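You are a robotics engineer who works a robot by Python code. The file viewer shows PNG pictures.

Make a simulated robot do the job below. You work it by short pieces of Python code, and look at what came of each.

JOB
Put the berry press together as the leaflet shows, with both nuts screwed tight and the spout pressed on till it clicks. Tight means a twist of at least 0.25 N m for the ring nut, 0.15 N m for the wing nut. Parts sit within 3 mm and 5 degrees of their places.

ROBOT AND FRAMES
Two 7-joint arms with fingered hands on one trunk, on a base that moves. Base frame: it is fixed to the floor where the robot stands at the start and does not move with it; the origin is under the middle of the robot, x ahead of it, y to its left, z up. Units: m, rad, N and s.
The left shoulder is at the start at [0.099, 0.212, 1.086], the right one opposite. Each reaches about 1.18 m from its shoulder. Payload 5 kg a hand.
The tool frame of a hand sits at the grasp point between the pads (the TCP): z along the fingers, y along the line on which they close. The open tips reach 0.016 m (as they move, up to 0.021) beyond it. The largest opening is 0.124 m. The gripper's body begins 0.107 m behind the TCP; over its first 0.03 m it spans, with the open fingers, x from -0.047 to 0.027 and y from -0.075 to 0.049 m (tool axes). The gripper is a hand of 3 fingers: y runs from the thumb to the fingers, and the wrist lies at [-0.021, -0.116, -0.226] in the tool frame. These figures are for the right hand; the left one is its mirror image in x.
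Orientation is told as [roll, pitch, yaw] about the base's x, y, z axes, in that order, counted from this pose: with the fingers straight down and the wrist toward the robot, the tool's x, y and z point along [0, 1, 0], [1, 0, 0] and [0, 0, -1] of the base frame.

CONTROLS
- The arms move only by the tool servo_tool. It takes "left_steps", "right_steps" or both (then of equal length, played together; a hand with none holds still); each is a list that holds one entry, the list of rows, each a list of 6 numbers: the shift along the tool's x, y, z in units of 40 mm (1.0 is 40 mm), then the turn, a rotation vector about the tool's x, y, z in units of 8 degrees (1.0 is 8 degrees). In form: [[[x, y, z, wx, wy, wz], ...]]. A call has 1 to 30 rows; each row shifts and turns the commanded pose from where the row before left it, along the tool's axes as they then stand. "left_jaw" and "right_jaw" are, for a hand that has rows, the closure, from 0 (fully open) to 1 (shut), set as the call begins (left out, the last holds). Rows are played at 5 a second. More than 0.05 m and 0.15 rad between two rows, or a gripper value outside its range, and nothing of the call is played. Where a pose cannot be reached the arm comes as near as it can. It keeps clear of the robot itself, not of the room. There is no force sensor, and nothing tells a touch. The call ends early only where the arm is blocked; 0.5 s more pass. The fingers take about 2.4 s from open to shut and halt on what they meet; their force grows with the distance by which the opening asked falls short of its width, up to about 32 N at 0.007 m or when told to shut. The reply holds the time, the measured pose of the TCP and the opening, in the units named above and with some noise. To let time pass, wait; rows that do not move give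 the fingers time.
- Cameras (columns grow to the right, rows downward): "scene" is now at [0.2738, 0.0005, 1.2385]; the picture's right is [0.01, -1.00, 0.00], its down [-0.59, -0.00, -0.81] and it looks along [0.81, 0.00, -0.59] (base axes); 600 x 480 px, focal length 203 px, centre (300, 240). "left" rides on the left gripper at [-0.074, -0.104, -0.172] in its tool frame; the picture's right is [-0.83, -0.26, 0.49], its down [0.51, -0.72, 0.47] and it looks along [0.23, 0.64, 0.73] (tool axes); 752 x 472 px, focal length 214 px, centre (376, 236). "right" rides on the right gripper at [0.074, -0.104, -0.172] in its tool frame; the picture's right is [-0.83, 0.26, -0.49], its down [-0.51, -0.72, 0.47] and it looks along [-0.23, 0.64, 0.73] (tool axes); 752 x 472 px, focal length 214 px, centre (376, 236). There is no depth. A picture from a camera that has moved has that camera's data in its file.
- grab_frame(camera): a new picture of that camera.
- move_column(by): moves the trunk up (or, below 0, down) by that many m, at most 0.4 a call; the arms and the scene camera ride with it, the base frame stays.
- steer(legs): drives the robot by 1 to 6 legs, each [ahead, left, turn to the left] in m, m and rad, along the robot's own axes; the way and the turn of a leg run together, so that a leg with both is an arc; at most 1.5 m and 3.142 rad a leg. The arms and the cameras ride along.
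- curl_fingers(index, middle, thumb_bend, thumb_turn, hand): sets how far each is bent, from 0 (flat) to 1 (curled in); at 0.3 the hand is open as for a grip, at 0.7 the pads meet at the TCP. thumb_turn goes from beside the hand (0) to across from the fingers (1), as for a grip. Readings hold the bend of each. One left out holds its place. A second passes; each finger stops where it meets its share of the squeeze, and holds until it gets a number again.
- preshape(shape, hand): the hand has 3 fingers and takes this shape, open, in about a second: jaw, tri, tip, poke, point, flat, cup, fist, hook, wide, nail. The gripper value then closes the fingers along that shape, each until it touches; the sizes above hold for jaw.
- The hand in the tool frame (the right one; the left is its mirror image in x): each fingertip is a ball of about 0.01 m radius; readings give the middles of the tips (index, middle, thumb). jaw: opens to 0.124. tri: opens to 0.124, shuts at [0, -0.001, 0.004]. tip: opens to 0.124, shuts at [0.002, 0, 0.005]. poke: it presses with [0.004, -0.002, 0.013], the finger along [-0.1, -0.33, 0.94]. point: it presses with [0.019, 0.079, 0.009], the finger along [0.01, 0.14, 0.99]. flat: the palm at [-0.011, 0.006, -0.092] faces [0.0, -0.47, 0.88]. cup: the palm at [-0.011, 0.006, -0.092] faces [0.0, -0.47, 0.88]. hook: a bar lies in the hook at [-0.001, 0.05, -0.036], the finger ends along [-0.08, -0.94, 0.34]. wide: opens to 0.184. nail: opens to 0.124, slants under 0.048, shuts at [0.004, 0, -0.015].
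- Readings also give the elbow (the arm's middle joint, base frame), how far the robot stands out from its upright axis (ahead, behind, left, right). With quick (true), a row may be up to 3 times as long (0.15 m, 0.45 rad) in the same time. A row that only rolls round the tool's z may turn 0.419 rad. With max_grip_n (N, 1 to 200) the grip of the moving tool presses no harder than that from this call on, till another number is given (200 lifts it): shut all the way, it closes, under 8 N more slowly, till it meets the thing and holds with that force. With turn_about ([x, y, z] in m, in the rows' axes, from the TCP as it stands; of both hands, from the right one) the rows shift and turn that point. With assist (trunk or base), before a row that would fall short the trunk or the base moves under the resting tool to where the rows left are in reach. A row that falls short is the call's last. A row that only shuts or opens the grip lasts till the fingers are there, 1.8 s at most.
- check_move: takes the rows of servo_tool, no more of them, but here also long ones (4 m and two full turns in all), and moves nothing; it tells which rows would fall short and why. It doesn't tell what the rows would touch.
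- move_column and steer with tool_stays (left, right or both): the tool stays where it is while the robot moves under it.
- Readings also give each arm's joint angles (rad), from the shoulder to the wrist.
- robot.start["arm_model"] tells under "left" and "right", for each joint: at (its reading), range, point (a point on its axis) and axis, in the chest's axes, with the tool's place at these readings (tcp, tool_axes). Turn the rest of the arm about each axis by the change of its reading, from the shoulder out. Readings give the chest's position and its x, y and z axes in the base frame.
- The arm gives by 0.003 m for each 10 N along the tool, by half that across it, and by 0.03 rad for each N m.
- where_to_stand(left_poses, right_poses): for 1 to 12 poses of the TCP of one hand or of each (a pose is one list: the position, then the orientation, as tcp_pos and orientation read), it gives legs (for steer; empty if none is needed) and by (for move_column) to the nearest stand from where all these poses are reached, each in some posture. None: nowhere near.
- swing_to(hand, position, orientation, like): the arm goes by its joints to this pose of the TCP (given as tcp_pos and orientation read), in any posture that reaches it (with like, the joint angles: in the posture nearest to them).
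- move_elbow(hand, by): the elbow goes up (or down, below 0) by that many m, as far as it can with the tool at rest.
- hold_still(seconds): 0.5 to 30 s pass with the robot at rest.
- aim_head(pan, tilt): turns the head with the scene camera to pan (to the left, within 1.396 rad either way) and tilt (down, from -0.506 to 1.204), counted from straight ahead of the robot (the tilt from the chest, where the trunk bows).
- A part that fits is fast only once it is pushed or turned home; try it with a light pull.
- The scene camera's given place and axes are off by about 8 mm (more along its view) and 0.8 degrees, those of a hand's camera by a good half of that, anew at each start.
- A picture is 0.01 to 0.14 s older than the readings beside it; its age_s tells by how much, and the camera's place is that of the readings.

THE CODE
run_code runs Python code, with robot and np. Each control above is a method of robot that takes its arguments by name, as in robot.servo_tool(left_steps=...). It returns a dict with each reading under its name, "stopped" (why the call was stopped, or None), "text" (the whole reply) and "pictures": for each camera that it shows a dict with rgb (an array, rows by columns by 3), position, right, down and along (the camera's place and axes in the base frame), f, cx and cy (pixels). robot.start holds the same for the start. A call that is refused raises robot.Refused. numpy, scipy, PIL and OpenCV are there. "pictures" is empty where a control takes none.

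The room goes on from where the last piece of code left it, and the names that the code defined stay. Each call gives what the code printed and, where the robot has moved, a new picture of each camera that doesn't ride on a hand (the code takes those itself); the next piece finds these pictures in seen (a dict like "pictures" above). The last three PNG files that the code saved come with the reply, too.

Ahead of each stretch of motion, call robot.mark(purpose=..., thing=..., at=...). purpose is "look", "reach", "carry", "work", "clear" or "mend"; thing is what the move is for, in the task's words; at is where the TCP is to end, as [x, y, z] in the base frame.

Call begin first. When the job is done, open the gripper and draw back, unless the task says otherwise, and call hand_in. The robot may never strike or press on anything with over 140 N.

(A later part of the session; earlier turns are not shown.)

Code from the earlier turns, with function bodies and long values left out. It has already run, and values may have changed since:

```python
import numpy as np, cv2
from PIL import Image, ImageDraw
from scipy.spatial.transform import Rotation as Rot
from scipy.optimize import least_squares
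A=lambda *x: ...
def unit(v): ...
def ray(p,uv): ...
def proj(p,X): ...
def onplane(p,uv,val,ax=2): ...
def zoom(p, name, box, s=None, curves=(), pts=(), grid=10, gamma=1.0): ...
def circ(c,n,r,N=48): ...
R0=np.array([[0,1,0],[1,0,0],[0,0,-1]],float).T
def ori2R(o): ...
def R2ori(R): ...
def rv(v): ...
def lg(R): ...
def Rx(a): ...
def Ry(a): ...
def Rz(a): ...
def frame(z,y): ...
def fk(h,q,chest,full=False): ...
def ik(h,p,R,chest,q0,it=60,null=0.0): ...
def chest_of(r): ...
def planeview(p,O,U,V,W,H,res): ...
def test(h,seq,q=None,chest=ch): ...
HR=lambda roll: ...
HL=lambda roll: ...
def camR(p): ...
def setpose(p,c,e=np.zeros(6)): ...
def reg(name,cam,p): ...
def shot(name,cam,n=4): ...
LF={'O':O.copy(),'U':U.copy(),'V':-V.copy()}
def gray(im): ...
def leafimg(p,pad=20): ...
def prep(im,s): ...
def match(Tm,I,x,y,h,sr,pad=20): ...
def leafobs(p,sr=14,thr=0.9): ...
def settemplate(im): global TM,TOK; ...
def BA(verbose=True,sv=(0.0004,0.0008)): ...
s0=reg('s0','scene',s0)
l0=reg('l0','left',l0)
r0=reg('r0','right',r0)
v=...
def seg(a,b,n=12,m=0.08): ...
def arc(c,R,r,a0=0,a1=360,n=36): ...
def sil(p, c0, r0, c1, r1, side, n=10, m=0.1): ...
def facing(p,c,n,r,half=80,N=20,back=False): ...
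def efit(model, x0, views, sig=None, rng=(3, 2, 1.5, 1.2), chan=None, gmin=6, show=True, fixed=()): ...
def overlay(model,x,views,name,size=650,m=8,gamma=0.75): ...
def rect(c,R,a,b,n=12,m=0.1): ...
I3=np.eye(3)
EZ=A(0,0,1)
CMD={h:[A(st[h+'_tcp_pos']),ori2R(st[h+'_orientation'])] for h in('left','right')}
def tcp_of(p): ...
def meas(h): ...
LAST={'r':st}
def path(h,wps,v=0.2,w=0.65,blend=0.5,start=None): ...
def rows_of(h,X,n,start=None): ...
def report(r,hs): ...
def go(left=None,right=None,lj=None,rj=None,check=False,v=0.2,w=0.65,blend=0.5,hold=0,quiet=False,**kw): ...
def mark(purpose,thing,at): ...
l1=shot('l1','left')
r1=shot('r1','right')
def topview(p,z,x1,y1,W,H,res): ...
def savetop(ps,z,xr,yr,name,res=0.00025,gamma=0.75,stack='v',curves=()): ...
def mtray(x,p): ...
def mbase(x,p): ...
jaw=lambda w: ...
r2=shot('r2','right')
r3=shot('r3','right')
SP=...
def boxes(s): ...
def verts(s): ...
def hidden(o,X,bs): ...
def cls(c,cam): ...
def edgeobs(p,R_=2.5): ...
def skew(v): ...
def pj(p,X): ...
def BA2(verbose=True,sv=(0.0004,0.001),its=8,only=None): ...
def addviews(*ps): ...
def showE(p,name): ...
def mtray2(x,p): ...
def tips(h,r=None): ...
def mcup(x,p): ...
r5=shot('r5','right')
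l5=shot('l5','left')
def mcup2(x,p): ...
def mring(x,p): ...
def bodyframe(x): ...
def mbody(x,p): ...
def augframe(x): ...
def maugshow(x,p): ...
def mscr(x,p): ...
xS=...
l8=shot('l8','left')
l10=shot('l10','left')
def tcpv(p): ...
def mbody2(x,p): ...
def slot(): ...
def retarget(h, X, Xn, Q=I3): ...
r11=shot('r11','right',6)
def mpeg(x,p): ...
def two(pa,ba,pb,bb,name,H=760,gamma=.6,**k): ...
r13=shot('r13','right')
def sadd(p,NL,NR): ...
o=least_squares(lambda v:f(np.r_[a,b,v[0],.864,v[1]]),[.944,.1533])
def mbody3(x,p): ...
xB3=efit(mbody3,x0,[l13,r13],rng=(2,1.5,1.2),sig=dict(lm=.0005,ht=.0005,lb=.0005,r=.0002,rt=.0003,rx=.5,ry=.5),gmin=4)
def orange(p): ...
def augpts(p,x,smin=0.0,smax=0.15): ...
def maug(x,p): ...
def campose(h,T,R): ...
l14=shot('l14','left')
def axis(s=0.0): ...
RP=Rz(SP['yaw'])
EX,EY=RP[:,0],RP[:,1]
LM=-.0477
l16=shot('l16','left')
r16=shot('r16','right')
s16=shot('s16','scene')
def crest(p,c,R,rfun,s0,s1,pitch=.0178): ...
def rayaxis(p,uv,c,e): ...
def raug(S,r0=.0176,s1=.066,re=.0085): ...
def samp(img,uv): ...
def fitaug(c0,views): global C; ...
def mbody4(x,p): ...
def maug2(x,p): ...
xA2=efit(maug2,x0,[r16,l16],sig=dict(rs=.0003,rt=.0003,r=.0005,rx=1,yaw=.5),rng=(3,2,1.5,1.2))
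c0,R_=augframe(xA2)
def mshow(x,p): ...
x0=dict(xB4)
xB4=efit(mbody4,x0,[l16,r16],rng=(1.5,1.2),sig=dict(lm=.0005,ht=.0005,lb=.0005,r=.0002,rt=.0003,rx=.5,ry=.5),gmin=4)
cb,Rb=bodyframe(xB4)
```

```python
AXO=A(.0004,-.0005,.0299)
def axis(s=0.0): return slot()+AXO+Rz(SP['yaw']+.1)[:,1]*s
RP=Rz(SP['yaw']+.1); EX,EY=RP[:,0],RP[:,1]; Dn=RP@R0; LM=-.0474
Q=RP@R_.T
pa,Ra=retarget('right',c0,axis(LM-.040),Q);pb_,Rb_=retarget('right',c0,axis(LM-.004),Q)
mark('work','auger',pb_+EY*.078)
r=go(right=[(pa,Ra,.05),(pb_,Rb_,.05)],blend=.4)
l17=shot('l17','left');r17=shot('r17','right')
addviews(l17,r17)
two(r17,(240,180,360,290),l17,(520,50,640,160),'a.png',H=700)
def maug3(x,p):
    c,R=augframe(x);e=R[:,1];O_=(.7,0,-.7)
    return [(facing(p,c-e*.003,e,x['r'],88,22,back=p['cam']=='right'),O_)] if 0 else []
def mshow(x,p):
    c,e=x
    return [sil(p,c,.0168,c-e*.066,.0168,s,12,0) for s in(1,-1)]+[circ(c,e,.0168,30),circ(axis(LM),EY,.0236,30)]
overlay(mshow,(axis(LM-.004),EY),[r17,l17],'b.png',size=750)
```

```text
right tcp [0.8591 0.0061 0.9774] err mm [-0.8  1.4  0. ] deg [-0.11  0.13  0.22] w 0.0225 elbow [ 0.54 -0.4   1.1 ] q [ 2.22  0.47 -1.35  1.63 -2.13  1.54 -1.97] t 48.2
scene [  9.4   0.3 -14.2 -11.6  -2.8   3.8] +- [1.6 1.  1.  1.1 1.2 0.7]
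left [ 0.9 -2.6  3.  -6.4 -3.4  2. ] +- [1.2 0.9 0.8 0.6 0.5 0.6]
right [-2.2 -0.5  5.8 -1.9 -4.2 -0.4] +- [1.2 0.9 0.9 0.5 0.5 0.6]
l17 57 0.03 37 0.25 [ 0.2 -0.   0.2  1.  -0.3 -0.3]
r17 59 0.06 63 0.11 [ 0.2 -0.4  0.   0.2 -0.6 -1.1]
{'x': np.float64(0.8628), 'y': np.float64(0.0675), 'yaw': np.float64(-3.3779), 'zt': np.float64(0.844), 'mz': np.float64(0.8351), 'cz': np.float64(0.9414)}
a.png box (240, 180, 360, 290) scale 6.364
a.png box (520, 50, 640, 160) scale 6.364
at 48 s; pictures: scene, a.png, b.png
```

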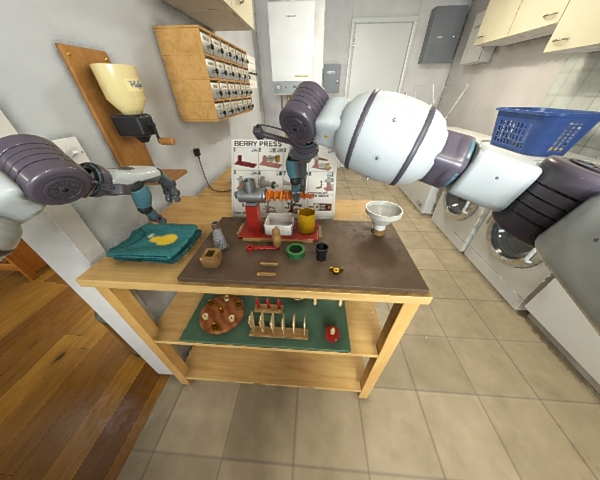

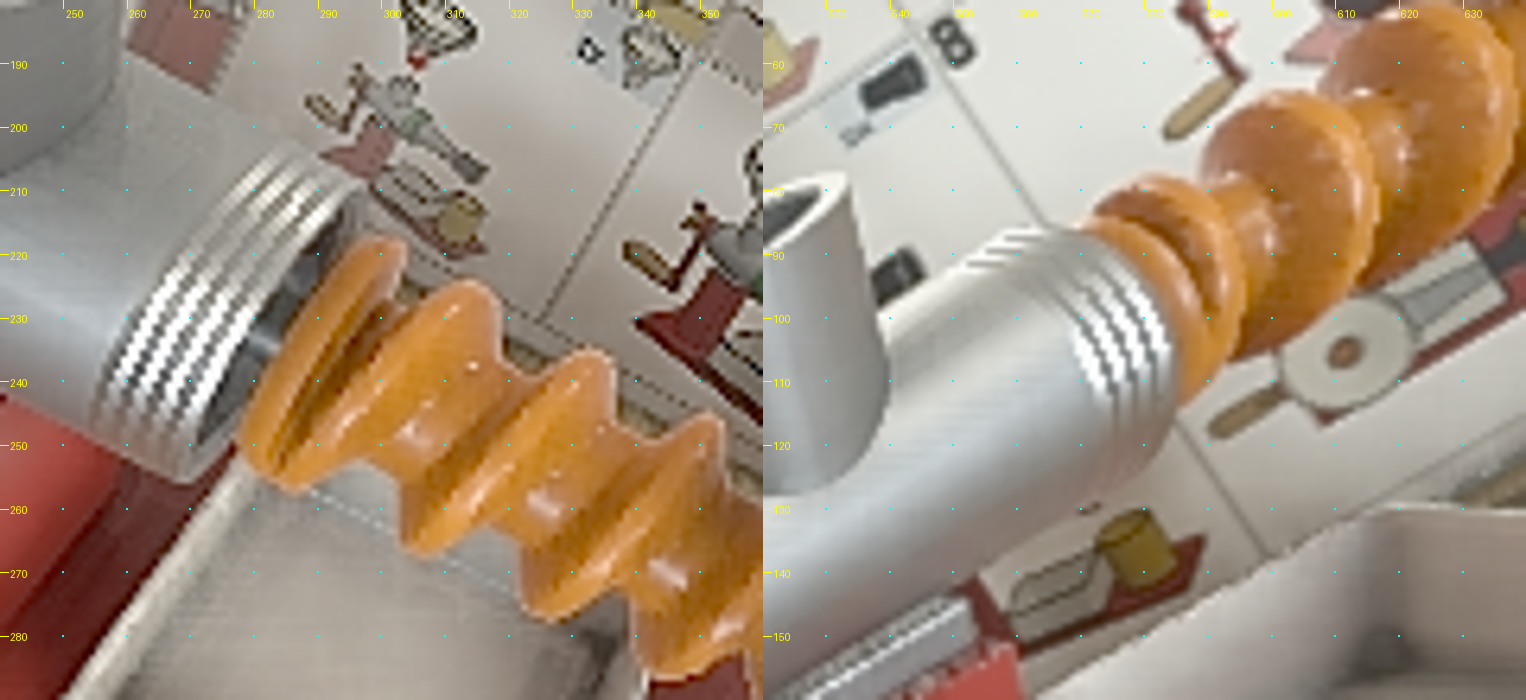

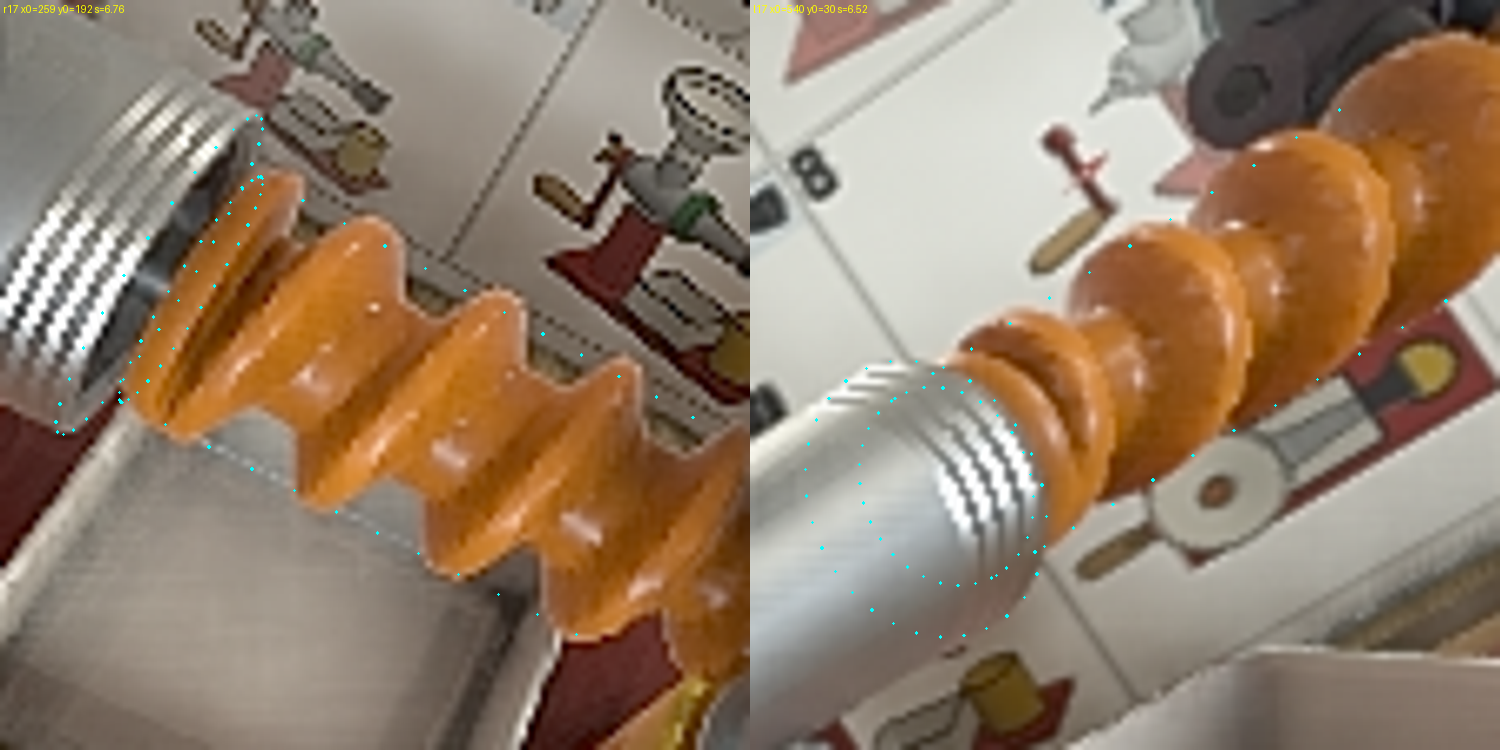

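```python
p=CMD['right'][0]+A(0,0,-.001)
r=go(right=[(p+EY*.002,None,.02),(p+EY*.012,None,.025),(p+EY*.060,None,.035)],blend=.3)
l18=shot('l18','left');r18=shot('r18','right')
two(r18,(280,200,420,330),l18,(460,60,620,190),'a.png',H=650)
```

```text
right tcp [0.8632 0.0674 0.9751] err mm [-0.1  2.7 -1.3] deg [-0.01  0.08  0.24] w 0.0225 elbow [ 0.56 -0.35  1.1 ] q [ 2.23  0.35 -1.36  1.56 -2.15  1.54 -1.93] t 50.7
a.png box (280, 200, 420, 330) scale 5.0
a.png box (460, 60, 620, 190) scale 5.0
at 51 s; pictures: scene, a.png
```

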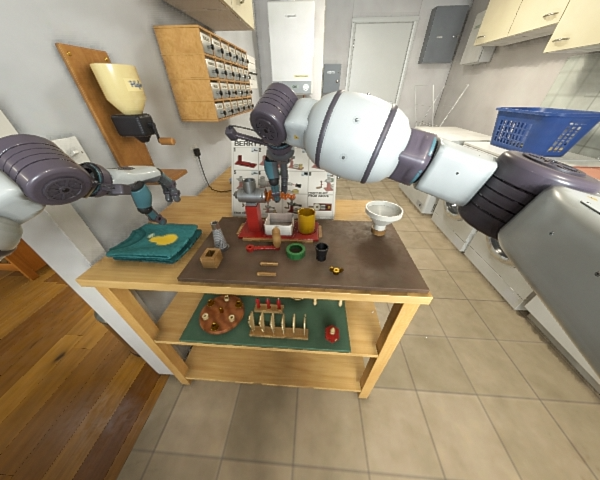

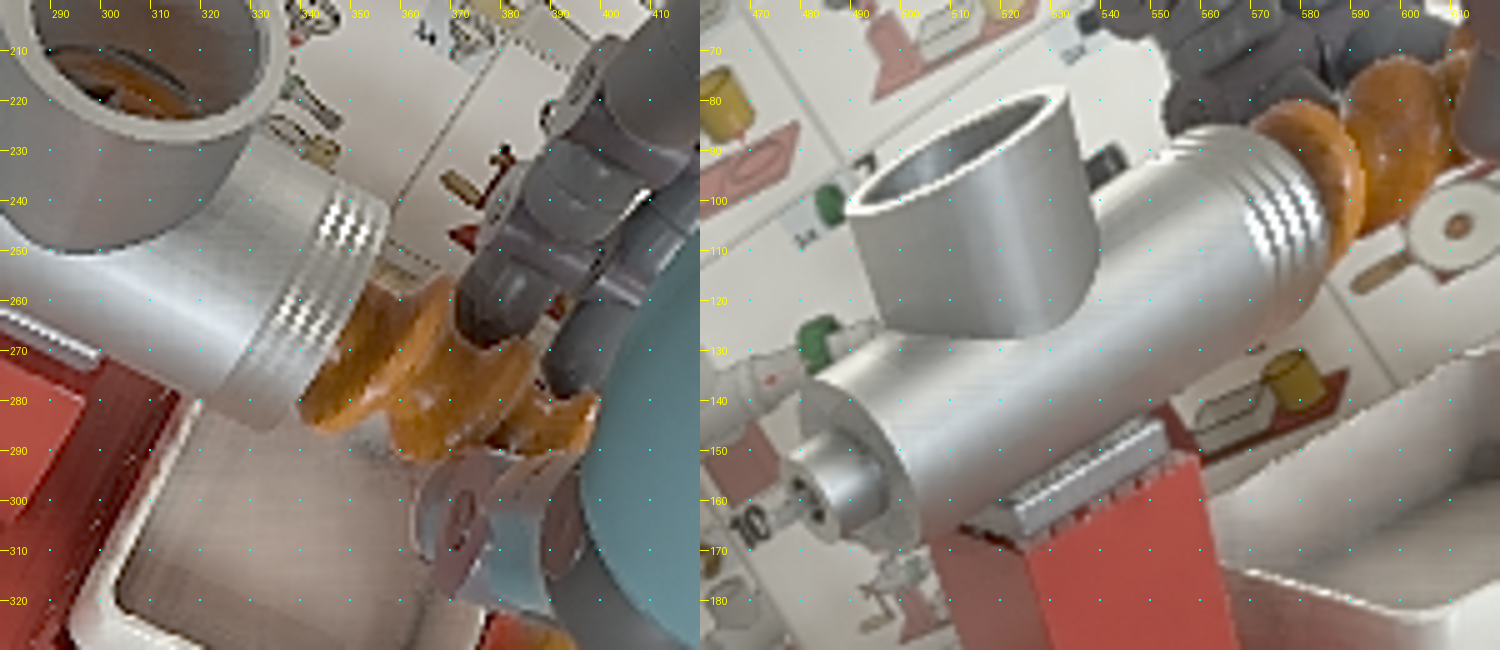

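```python
p=CMD['right'][0].copy()
r=go(right=[(p+EY*.018,None,.02)],blend=.3);print(r['right_fingertips'])
l19=shot('l19','left');r19=shot('r19','right')
addviews(l19,r19)
two(r19,(220,170,420,330),l19,(440,60,620,200),'a.png',H=620)
zoom(l19,'b.png',(440,130,510,190),gamma=.7,pts=[axis(s) for s in(.0488,.06,.07,.08)])
```

```text
right tcp [0.864  0.0834 0.9751] err mm [-0.4  0.8 -1.3] deg [-0.1   0.06  0.14] w 0.0221 elbow [ 0.56 -0.33  1.1 ] q [ 2.24  0.32 -1.37  1.53 -2.15  1.55 -1.92] t 52.1
[[0.0085, 0.0219, 0.0046], [-0.0165, 0.02, 0.0051], [-0.0001, -0.0202, 0.0036]]
scene [  9.2   0.5 -14.2 -11.5  -2.6   3.9] +- [1.6 1.  0.9 1.1 1.2 0.7]
left [ 0.9 -2.5  3.1 -6.3 -3.4  2.1] +- [1.2 0.9 0.8 0.6 0.5 0.5]
right [-2.4 -0.4  5.9 -2.  -4.1 -0.3] +- [1.2 0.9 0.8 0.5 0.5 0.5]
l19 51 0.05 34 0.24 [ 0.1 -0.1 -0.   0.9 -0.2  0.3]
r19 45 0.06 67 0.12 [-0.3 -0.1  0.1 -0.3  0.8  0. ]
{'x': np.float64(0.8628), 'y': np.float64(0.0675), 'yaw': np.float64(-3.3827), 'zt': np.float64(0.8437), 'mz': np.float64(0.8349), 'cz': np.float64(0.9412)}
a.png box (220, 170, 420, 330) scale 3.875
a.png box (440, 60, 620, 200) scale 4.429
b.png box (440, 130, 510, 190) scale 20.0
at 52 s; pictures: scene, a.png, b.png
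```

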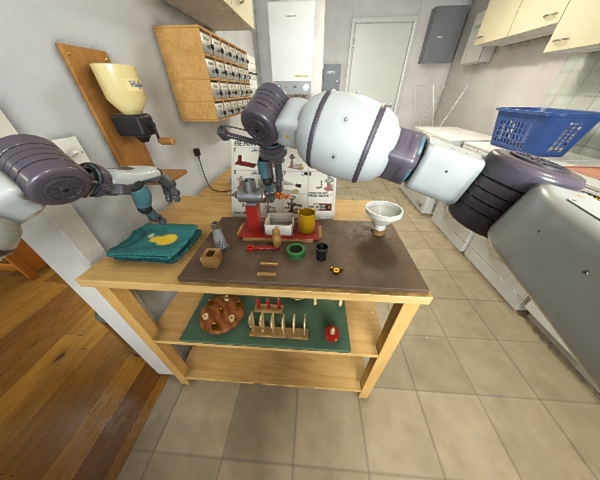

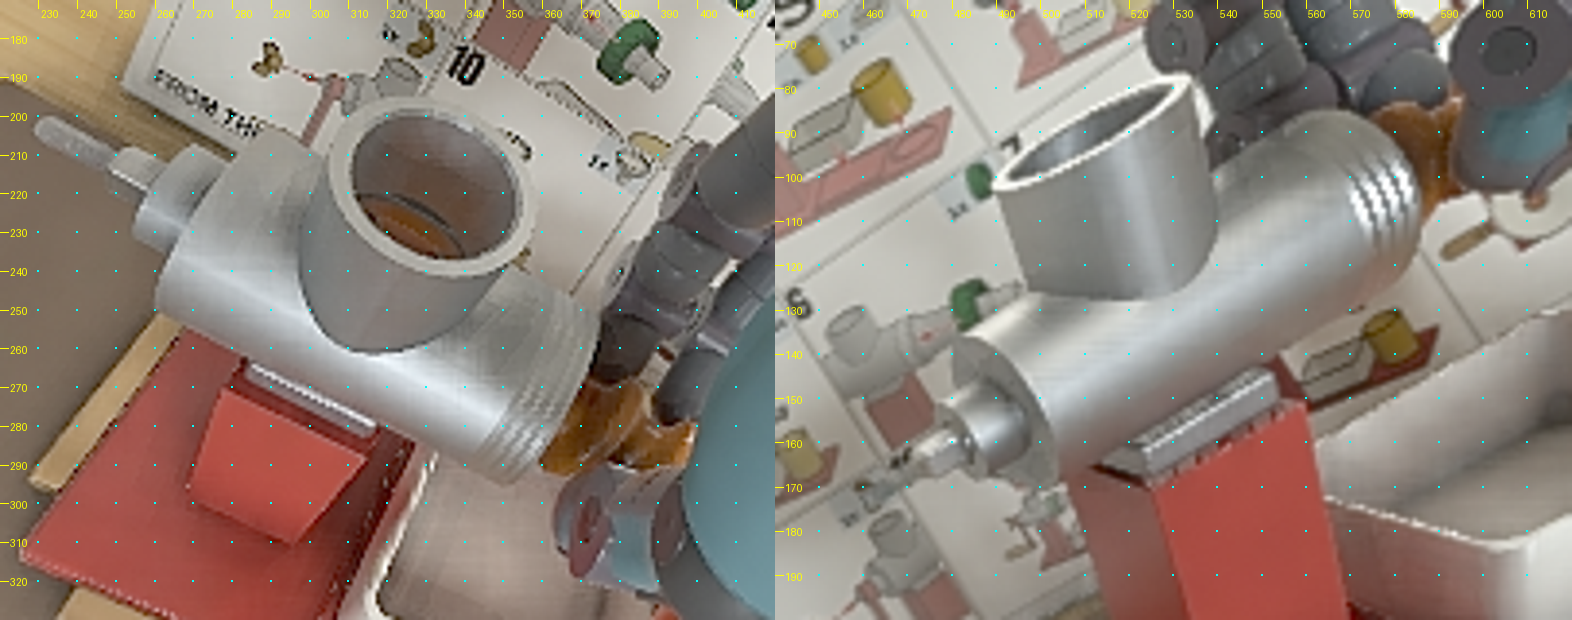

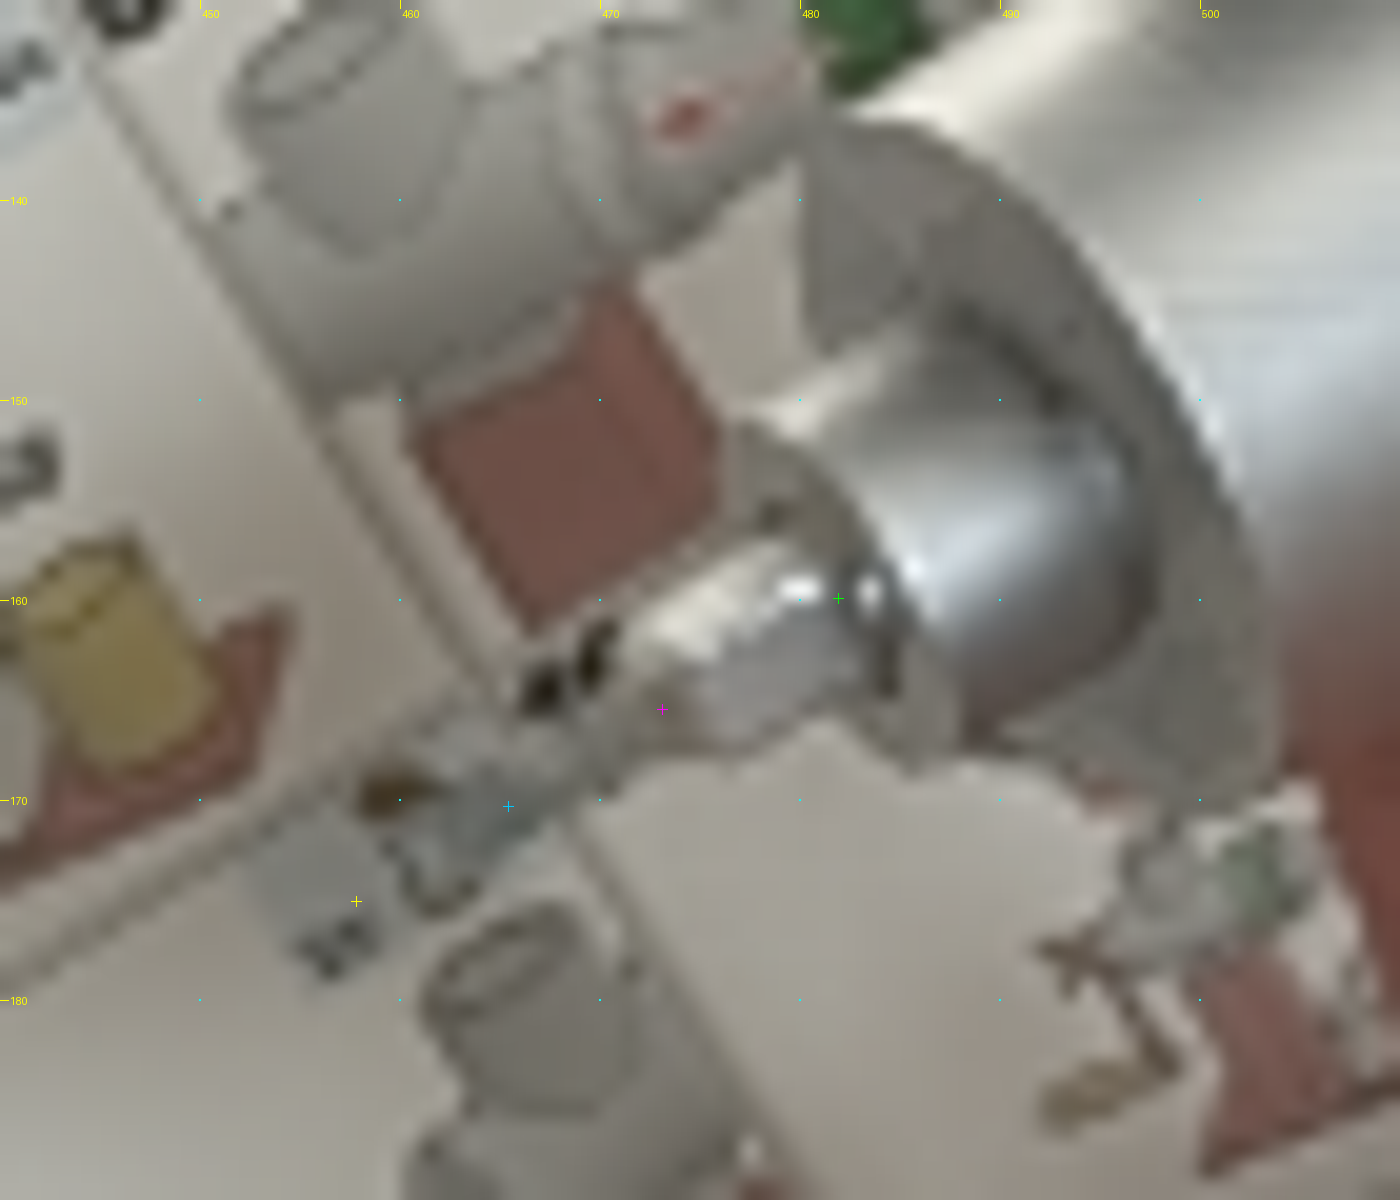

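```python
addviews(r18)
for p in(r17,r18,r19): print(p['name'],RP.T@(tcpv(p)[0]-axis()))
p=CMD['right'][0].copy()
r=go(right=[(p+EY*.003,None,.01)],blend=.2);print(r['right_fingertips'])
l20=shot('l20','left');r20=shot('r20','right')
addviews(l20,r20);print(RP.T@(tcpv(r20)[0]-axis()))
two(r19,(220,180,300,250),r20,(220,180,300,250),'a.png',H=620,pts=[axis(s) for s in(.0488,.06,.07,.08)])
two(r19,(340,230,410,300),r20,(340,230,410,300),'b.png',H=620)
im=np.hstack([planeview(r3,LF['O']+.005*LF['U']+.125*LF['V'],LF['U'],LF['V'],700,600,.00015),planeview(r5,LF['O']+.32*LF['U']+.125*LF['V'],LF['U'],LF['V'],700,600,.00015)])
Image.fromarray(np.clip(im*1.3,0,255).astype(np.uint8)).save('c.png')
```

```text
scene [  9.3   0.5 -14.5 -11.5  -2.8   3.7] +- [1.6 1.  0.9 1.  1.2 0.7]
left [ 0.8 -2.4  2.9 -6.4 -3.5  1.9] +- [1.2 0.9 0.8 0.6 0.5 0.5]
right [-2.3 -0.3  5.8 -1.9 -4.1 -0.5] +- [1.2 0.9 0.8 0.5 0.5 0.5]
r18 52 0.06 63 0.15 [-0.2 -1.2 -0.1 -1.2  0.4 -2. ]
{'x': np.float64(0.8628), 'y': np.float64(0.0676), 'yaw': np.float64(-3.3596), 'zt': np.float64(0.8438), 'mz': np.float64(0.835), 'cz': np.float64(0.9413)}
r17 [-0.0004 -0.1474  0.0063]
r18 [-0.0004 -0.0873  0.0038]
r19 [-0.0007 -0.0696  0.004 ]
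right tcp [0.8627 0.0847 0.9753] err mm [-1.8 -1.  -1. ] deg [-0.18  0.12  0.07] w 0.0221 elbow [ 0.56 -0.33  1.11] q [ 2.24  0.32 -1.37  1.53 -2.15  1.55 -1.92] t 52.9
[[0.0085, 0.0219, 0.0046], [-0.0165, 0.02, 0.0051], [-0.0001, -0.0202, 0.0036]]
scene [  9.4   0.3 -14.8 -11.5  -2.9   3.6] +- [1.6 1.  0.9 1.  1.2 0.7]
left [ 0.8 -2.5  2.4 -6.5 -3.7  1.9] +- [1.2 0.9 0.7 0.6 0.5 0.5]
right [-2.1 -0.3  5.4 -1.8 -4.1 -0.4] +- [1.2 0.9 0.8 0.5 0.5 0.5]
l20 51 0.05 42 0.20 [-0.5 -0.1 -0.4  0.4  1.1  0.9]
r20 45 0.05 57 0.15 [ 0.8  0.1 -0.2  1.  -0.7 -0.3]
{'x': np.float64(0.8625), 'y': np.float64(0.0676), 'yaw': np.float64(-3.3513), 'zt': np.float64(0.8442), 'mz': np.float64(0.8354), 'cz': np.float64(0.9417)}
[-0.0004 -0.0681  0.0036]
a.png box (220, 180, 300, 250) scale 8.857
a.png box (220, 180, 300, 250) scale 8.857
b.png box (340, 230, 410, 300) scale 8.857
b.png box (340, 230, 410, 300) scale 8.857
at 53 s; pictures: scene, a.png, b.png, c.png
```

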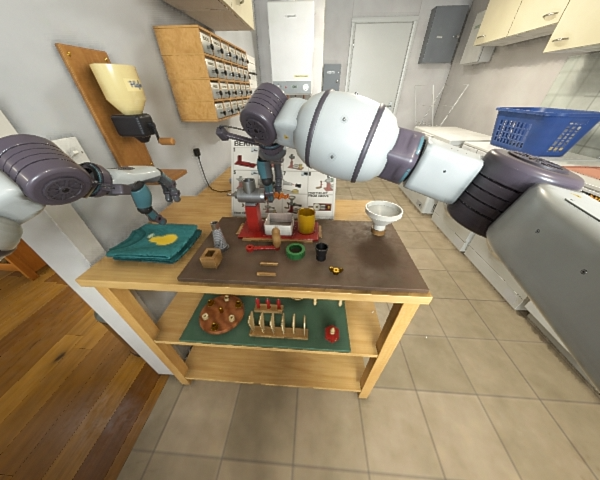

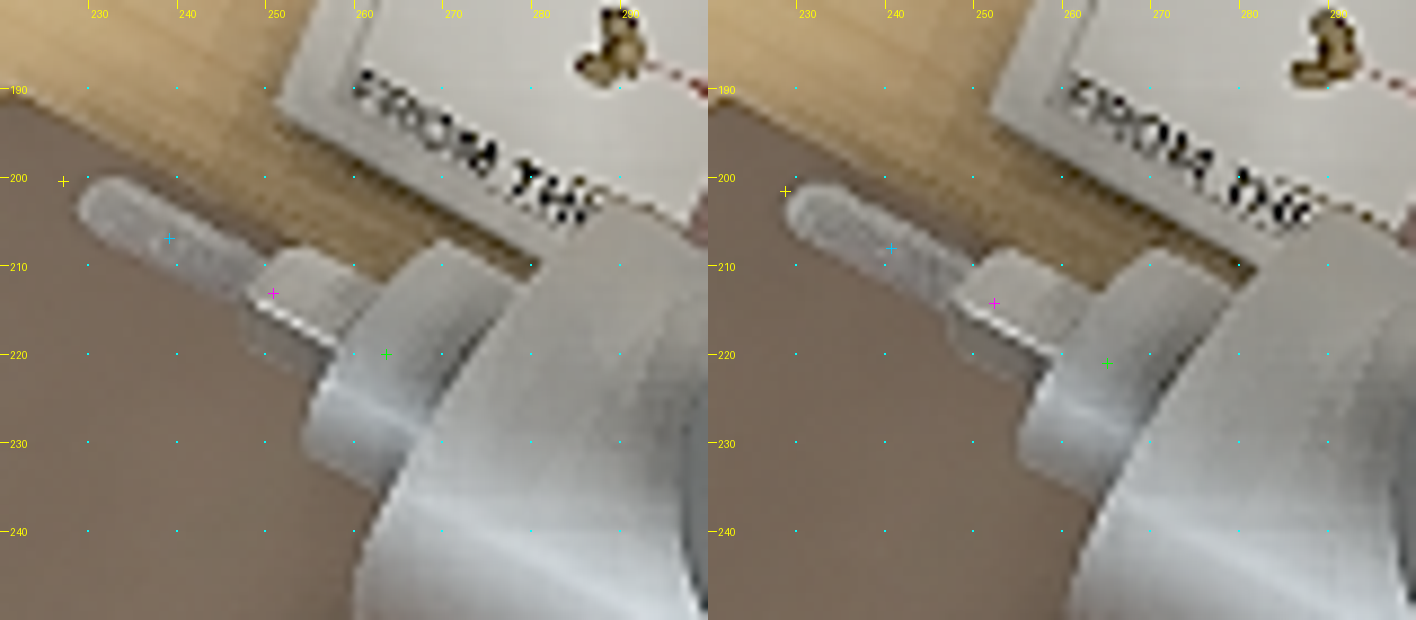

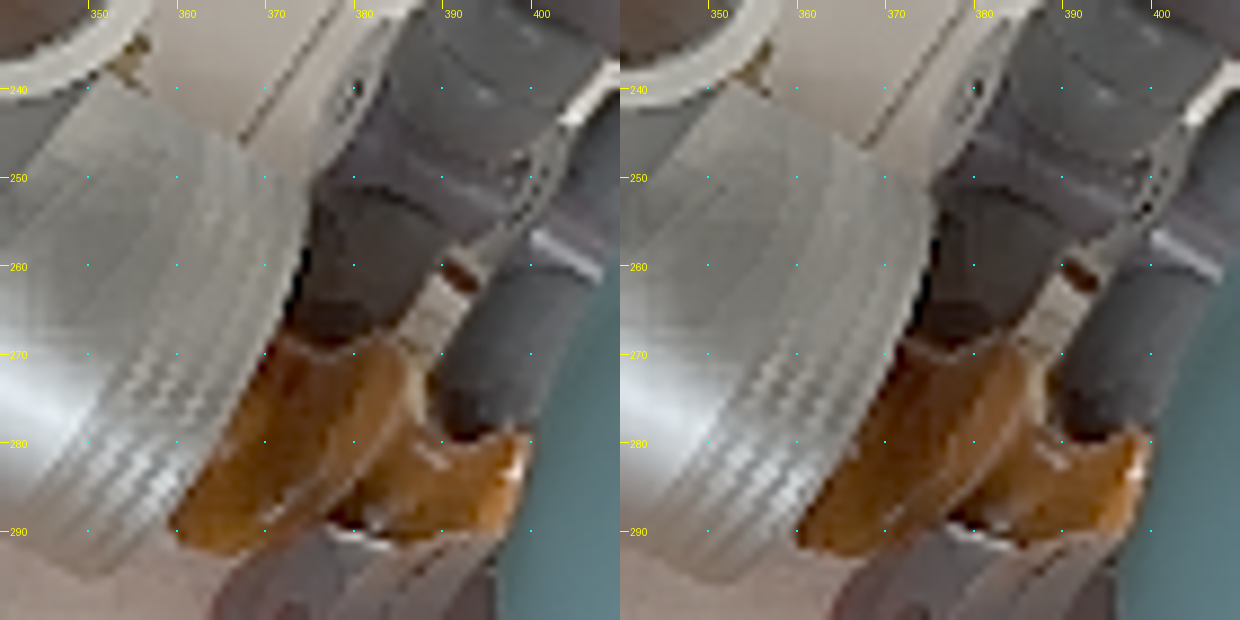

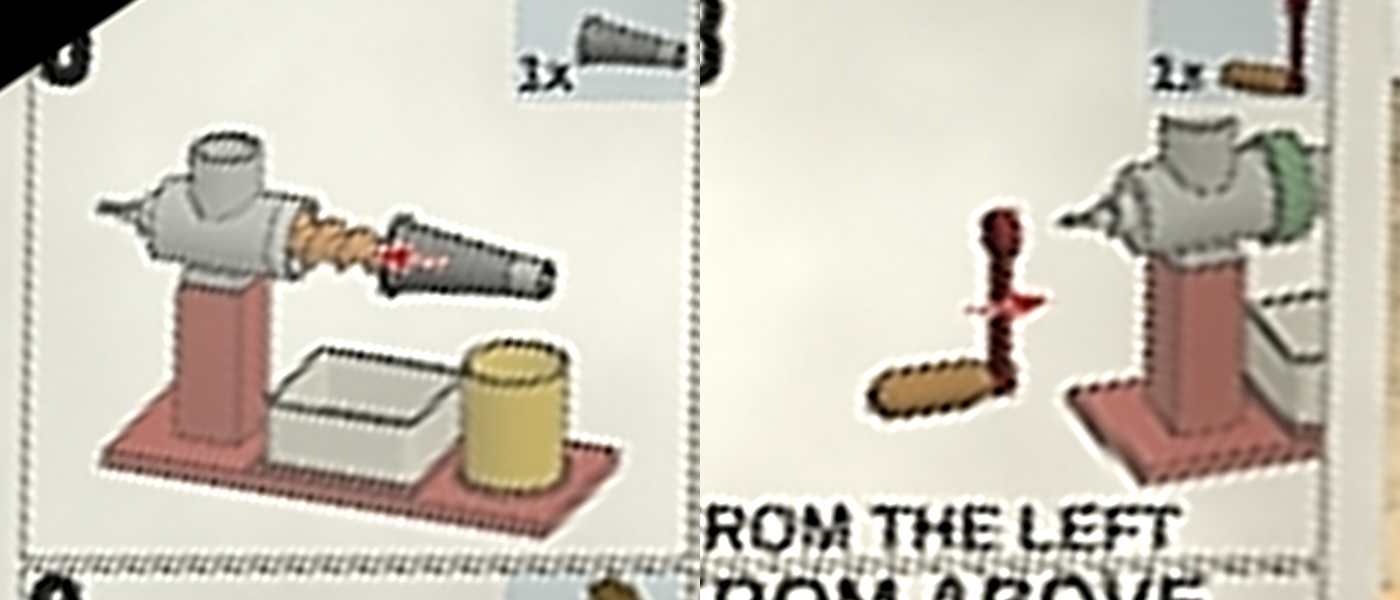

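```python
p=CMD['right'][0].copy()
r=go(right=[(p-EY*.002,None,.02,.5),(p-EY*.0095,None,.02)],rj=jaw(.034),blend=.2,quiet=True)
r=go(right=[],rj=1,max_grip_n=25,quiet=True)
r21=shot('r21','right')
r=go(right=[(p-EY*.005,None,.01)],blend=.2)
r22=shot('r22','right');l22=shot('l22','left')
addviews(r21,r22,l22)
for q in(r20,r21,r22): print(q['name'],RP.T@(tcpv(q)[0]-axis()))
def strip(ps,name,s0=.03,s1=.09,w=.02,res=.00008):
    out=[]
    for p in ps:
        g=unit(np.cross(EY,p['position']-axis()));g*=np.sign(g[2]+g[0])
        im=planeview(p,axis(s1)+g*w,-EY,-g,int((s1-s0)/res),int(2*w/res),res)
        im=Image.fromarray((255*(np.clip(im,0,255)/255)**.7).astype(np.uint8));d=ImageDraw.Draw(im)
        for s in np.arange(np.ceil(s0*200)/200,s1,.005):
            u=(s1-s)/res;d.line([(u,0),(u,10)],fill=(255,255,0));d.text((u+2,10),'%.0f'%(s*1000),fill=(255,255,0));d.rectangle([u-1,w/res-1,u,w/res],fill=(0,255,255))
        d.text((2,30),p['name'],fill=(255,0,0));out.append(np.asarray(im))
    Image.fromarray(np.vstack(out)).save(name)
strip([r19,r20,r21,r22],'a.png',w=.014)
```

```text
right tcp [0.8645 0.0791 0.9757] err mm [ 0.2 -1.6 -0.7] deg [-0.08  0.11 -0.05] w 0.0195 elbow [ 0.56 -0.34  1.11] q [ 2.24  0.33 -1.37  1.53 -2.15  1.55 -1.92] t 58.2
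scene [  9.5   0.2 -15.1 -11.5  -3.    3.6] +- [1.6 0.9 0.9 1.  1.2 0.7]
left [ 0.8 -2.6  2.1 -6.6 -3.8  1.8] +- [1.2 0.9 0.7 0.5 0.5 0.5]
right [-1.9 -0.3  5.2 -1.7 -4.2 -0.5] +- [1.2 0.9 0.7 0.5 0.4 0.5]
r21 46 0.05 62 0.13 [ 0.8  0.4 -0.1 -0.5  0.1  1.4]
r22 46 0.06 60 0.12 [-0.2 -0.6 -0.2 -0.1 -0.4 -0.3]
l22 51 0.05 38 0.24 [-0.4 -0.3 -0.3  0.3  0.7  0.6]
{'x': np.float64(0.8624), 'y': np.float64(0.0675), 'yaw': np.float64(-3.338), 'zt': np.float64(0.8444), 'mz': np.float64(0.8357), 'cz': np.float64(0.942)}
r20 [-0.0004 -0.068   0.0033]
r21 [-0.0008 -0.0764  0.0028]
r22 [ 0.0008 -0.0745  0.0037]
at 58 s; pictures: scene, a.png
```

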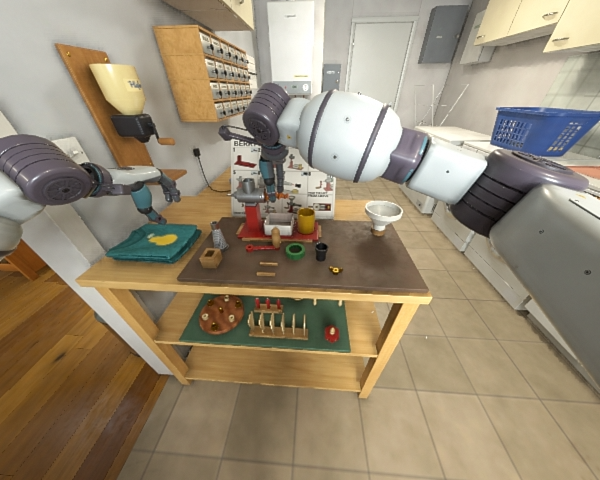

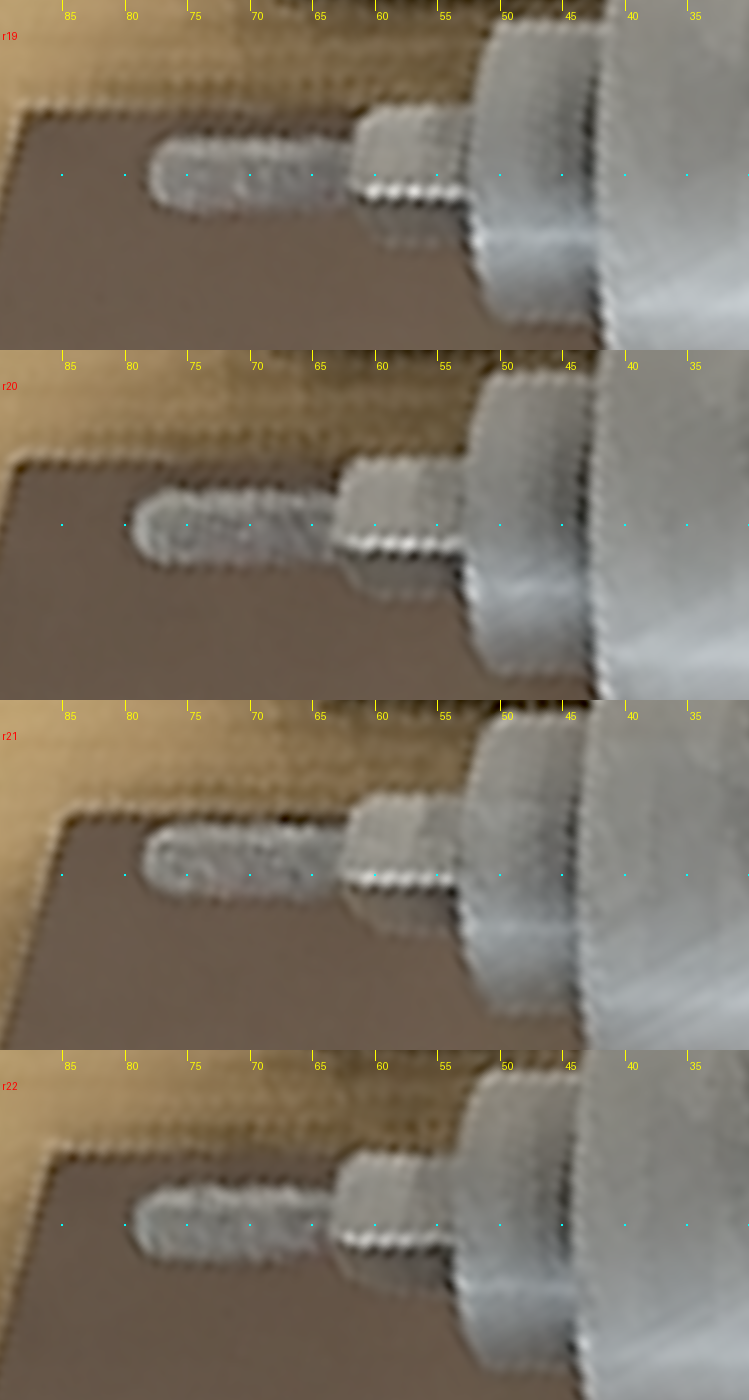

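```python
def mscr2(x,p):
    b=A(x['x'],x['y'],x['z0']);t=A(x['x'],x['y'],x['z']);k=t-EZ*x['hn'];n=p['name']
    o=[arc(t,I3,x['rt'],0,360,24),arc(t,I3,x['ri'],0,360,20)]
    if n in('r0','l14','r13'): o+=[sil(p,b+EZ*.008,x['r0'],k,x['r1'],s,12) for s in(1,-1)]+[sil(p,k,x['rt'],t,x['rt'],s,5) for s in(1,-1)]
    if n!='l1': o+=[facing(p,b,EZ,x['rf'],80)]
    return o
x0=dict(xS);x0['x']+=.0035;x0['z']-=.002;x0['z0']-=.002
xS=efit(mscr2,x0,[l0,l1,r0,l14,r13],fixed=('hn',))
def mring(x,p):
    t=A(x['x'],x['y'],x['z']);b=A(x['x'],x['y'],x['z0']);G=(-.7,1,-.3)
    return [(facing(p,t,EZ,x['r'],85,back=True),G),(facing(p,t,EZ,x['ri'],85),G),(facing(p,b,EZ,x['r'],80),G)]
xR=efit(mring,dict(x=.738,y=.009,z=.856,z0=.837,r=.030,ri=.0205),[l1,r0,r1,l8,l10,r11,l5])
def mspout(x,p):
    t=A(x['x'],x['y'],x['z']);b=A(x['x'],x['y'],x['z0'])
    return [facing(p,t,EZ,x['r'],85,back=True),facing(p,b,EZ,x['rb'],80)]+[sil(p,b,x['rb'],b+EZ*.016,x['rb'],s,5) for s in(1,-1)]
xSp=efit(mspout,dict(x=.7185,y=-.0655,z=.881,z0=.837,r=.019,rb=.015),[l1,r0,r1,r2,l5])
def mhop(x,p):
    t=A(x['x'],x['y'],x['z'])
    return [facing(p,t,EZ,x['r'],85,back=True)]+[sil(p,t-EZ*.01,x['r'],t,x['r'],s,4) for s in(1,-1)]
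xH=efit(mhop,dict(x=.853,y=-.274,z=.932,r=.052),[s0,s16,r0,l5],rng=(4,3,2,1.5))
overlay(mscr2,xS,[l14,r13],'a.png');overlay(lambda x,p:mring(xR,p)+mspout(xSp,p),None,[l1,r1],'b.png',size=750);overlay(mhop,xH,[s16,r0,l5],'c.png',size=500)
lib7=r'''
def spheres(h,T,R,w,q=None,chest=None,held=()):
    m=1 if h=='right' else -1;y=w/2+.01;S=[]
    for x in(.009,-.016): S+=[('finger',x,y,.005,.01),('finger',x,y+.002+.007*(1-w/.124),-.016,.013),('finger',x,.04+.24*w,-.042,.013),('finger',x,.037+.12*w,-.068,.013),('finger',x,.033,-.095,.015)]
    S+=[('thumb',0,-y,.003,.011),('thumb',0,-y-.009,-.014,.014),('thumb',0,-.042-.2*w,-.045,.015),('thumb',0,-.045,-.08,.022),('palm',-.008,.008,-.122,.031),('palm',-.012,-.04,-.14,.036),('palm',-.016,-.07,-.17,.04),('wrist',-.021,-.116,-.226,.062),('cam',.078,-.112,-.182,.024),('cam',.04,-.1,-.18,.015)]
    out=[(n,T+R@A(m*x,y,z),r) for n,x,y,z,r in S]+[('held',T+R@A(c),r) for c,r in held]
    if q is not None:
        P=fk(h,q,chest,True)[2];E,Wr=P[3],T+R@A(-.021*m,-.116,-.226)
        out+=[('arm',Wr+(E-Wr)*t,r) for t,r in((.15,.048),(.33,.068),(.45,.066),(.65,.05),(.82,.055),(1,.072))]
    return out
def dbox(X,c,R,hs): d=np.abs((X-c)@R)-hs;return np.linalg.norm(np.maximum(d,0))+min(d.max(),0)
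def dcyl(X,a,b,r):
    e=unit(b-a);s=(X-a)@e;L=np.linalg.norm(b-a);d=A(np.linalg.norm(X-a-s*e)-r,abs(s-L/2)-L/2);return np.linalg.norm(np.maximum(d,0))+min(d.max(),0)
def vc(x,y,z,r,z0=.83): return lambda X:dcyl(X,A(x,y,z0),A(x,y,z),r)
LN=unit(np.cross(LF['U'],LF['V']))
OB={'table':lambda X:dbox(X,A(1.3,.12,.78),RP,A(.69,.5,.058)),'towel':lambda X:dbox(X,A(.79,.465,.83),RP,A(.11,.12,.03)),
 'leaflet':lambda X:dbox(X,LF['O']+.21*LF['U']+.15*LF['V'],np.stack([unit(LF['U']),unit(LF['V']),LN],1),A(.21,.15,.003)),
 'cup':vc(.857,-.026,.9145,.03),'tray':lambda X:dbox(X,A(.862,.0665,.86),RP,A(.041,.046,.024)),'column':lambda X:dbox(X,slot()-A(0,0,.05),RP,A(.022,.019,.05)),
 'barrel':lambda X:dcyl(X,axis(-.0474),axis(.049),.0236),'throat':lambda X:dcyl(X,axis(),axis()+.05*EZ,.02),'auger':lambda X:dcyl(X,axis(-.124),axis(-.0474),.013),'shaft':lambda X:dcyl(X,axis(.049),axis(.079),.004),
 'hopper':vc(.853,-.274,.932,.053),'spout':vc(.7185,-.0655,.881,.019),'ring':vc(.738,.009,.856,.03),'handle':vc(.766,.068,.913,.013),'screen':vc(.767,.246,.931,.015),'block':lambda X:dbox(X,A(.698,.249,.85),RP,A(.024,.021,.021)),
 'wall':lambda X:dbox(X,A(1.2,.70,1.),RP,A(.55,.1,1)),'grinder':lambda X:dbox(X,A(1.02,.54,1.15),RP,A(.095,.075,.19))}
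def clear(h,wps,w,held=(),skip=(),start=None,q=None,other=True,v=.2,show=.03):
    X=path(h,wps,v,start=start);X=X[np.linspace(0,len(X)-1,40).astype(int)];q=A(LAST['r'][h+'_joint angles']) if q is None else q;ch=chest_of(LAST['r']);best={};em=0
    o='left' if h=='right' else 'right';OS=spheres(o,*CMD[o],LAST['r'][o+'_gripper_width'],A(LAST['r'][o+'_joint angles']),ch) if other else []
    for i,x in enumerate(X):
        R=Rot.from_quat(x[3:]).as_matrix();q,e1,e2=ik(h,x[:3],R,ch,q,it=15,null=.02);em=max(em,e1)
        for n,c,r in spheres(h,x[:3],R,w,q,ch,held):
            for k,f in OB.items():
                if k in skip: continue
                d=f(c)-r
                if d<best.get((n,k),(9,))[0]: best[n,k]=(d,i)
            for n2,c2,r2 in OS:
                d=np.linalg.norm(c-c2)-r-r2
                if d<best.get((n,'other '+n2),(9,))[0]: best[n,'other '+n2]=(d,i)
    print('; '.join('%s-%s %.0f@%d'%(*k,d*1000,i) for k,(d,i) in sorted(best.items(),key=lambda t:t[1][0]) if d<show),'| ik %.3f'%em,np.round(q,2),'elbow',np.round(fk(h,q,ch,True)[2][3],2));return q
'''
open('lib7.py','w').write(lib7);exec(lib7)
HR=lambda roll: RP@Rx(90)@R0@Rz(roll)
HL=lambda roll: RP@Rx(-90)@R0@Rz(roll)
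RS=Rz(40)@R0
gS=A(xS['x'],xS['y'],.906)+RS@A(.002,.001,0)
p=CMD['right'][0].copy()
w1=[(p-EY*.002,None,.1,.4),(p+A(-.002,-.004,.045),None,.12),((.765,.13,1.01),Rz(20)@R0),(gS+A(0,0,.075),RS),(gS,None,.07)]
q=clear('right',w1,.046,skip=('screen',))
heldS=[((0,0,z),r) for z,r in((.0,.013),(.025,.016),(.05,.021))]
pre=axis(-.124-.008-.068)
w2=[(gS+A(0,0,.09),None,.12),((.745,.08,1.01),Rz(15)@Rx(45)@R0),(pre+A(-.07,-.01,.015),HR(12)),(pre,None,.08),(axis(-.115),None,.05)]
q=clear('right',w2,.026,heldS,skip=('screen','auger'),start=(gS,RS),q=q)
```

```text
x=0.7670(0.0000) y=0.2459(0.0000) z=0.9311(0.0001) z0=0.8406(0.0002) rt=0.0110(0.0000) ri=0.0079(0.0000) r0=0.0188(0.0001) r1=0.0114(0.0001) rf=0.0234(0.0001) | n 388 med 0.11
x=0.7390(0.0000) y=0.0091(0.0000) z=0.8555(0.0001) z0=0.8358(0.0002) r=0.0288(0.0001) ri=0.0199(0.0001) | n 354 med 0.08
x=0.7178(0.0001) y=-0.0665(0.0000) z=0.8804(0.0002) z0=0.8370(0.0002) r=0.0200(0.0001) rb=0.0148(0.0001) | n 229 med 0.17
x=0.8555(0.0009) y=-0.2757(0.0004) z=0.9349(0.0008) r=0.0548(0.0002) | n 85 med 0.16
finger-throat 8@15; finger-barrel 8@13; thumb-auger 9@0; finger-auger 10@6; thumb-barrel 15@0; cam-other cam 26@35; thumb-block 27@39 | ik 0.000 [ 2.26  0.19 -1.53  1.58 -1.96  1.13 -2.36] elbow [ 0.58 -0.27  1.11]
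held-barrel -3@39; held-table -3@0; finger-cup 21@39; held-block 23@0; held-throat 24@39; palm-hopper 24@28; palm-cup 25@39; wrist-hopper 25@29; cam-other cam 26@2; finger-throat 28@10 | ik 0.000 [ 1.64  0.7  -1.03  1.76 -2.02  0.35 -1.34] elbow [ 0.43 -0.5   0.89]
at 58 s; pictures: a.png, b.png, c.png
```

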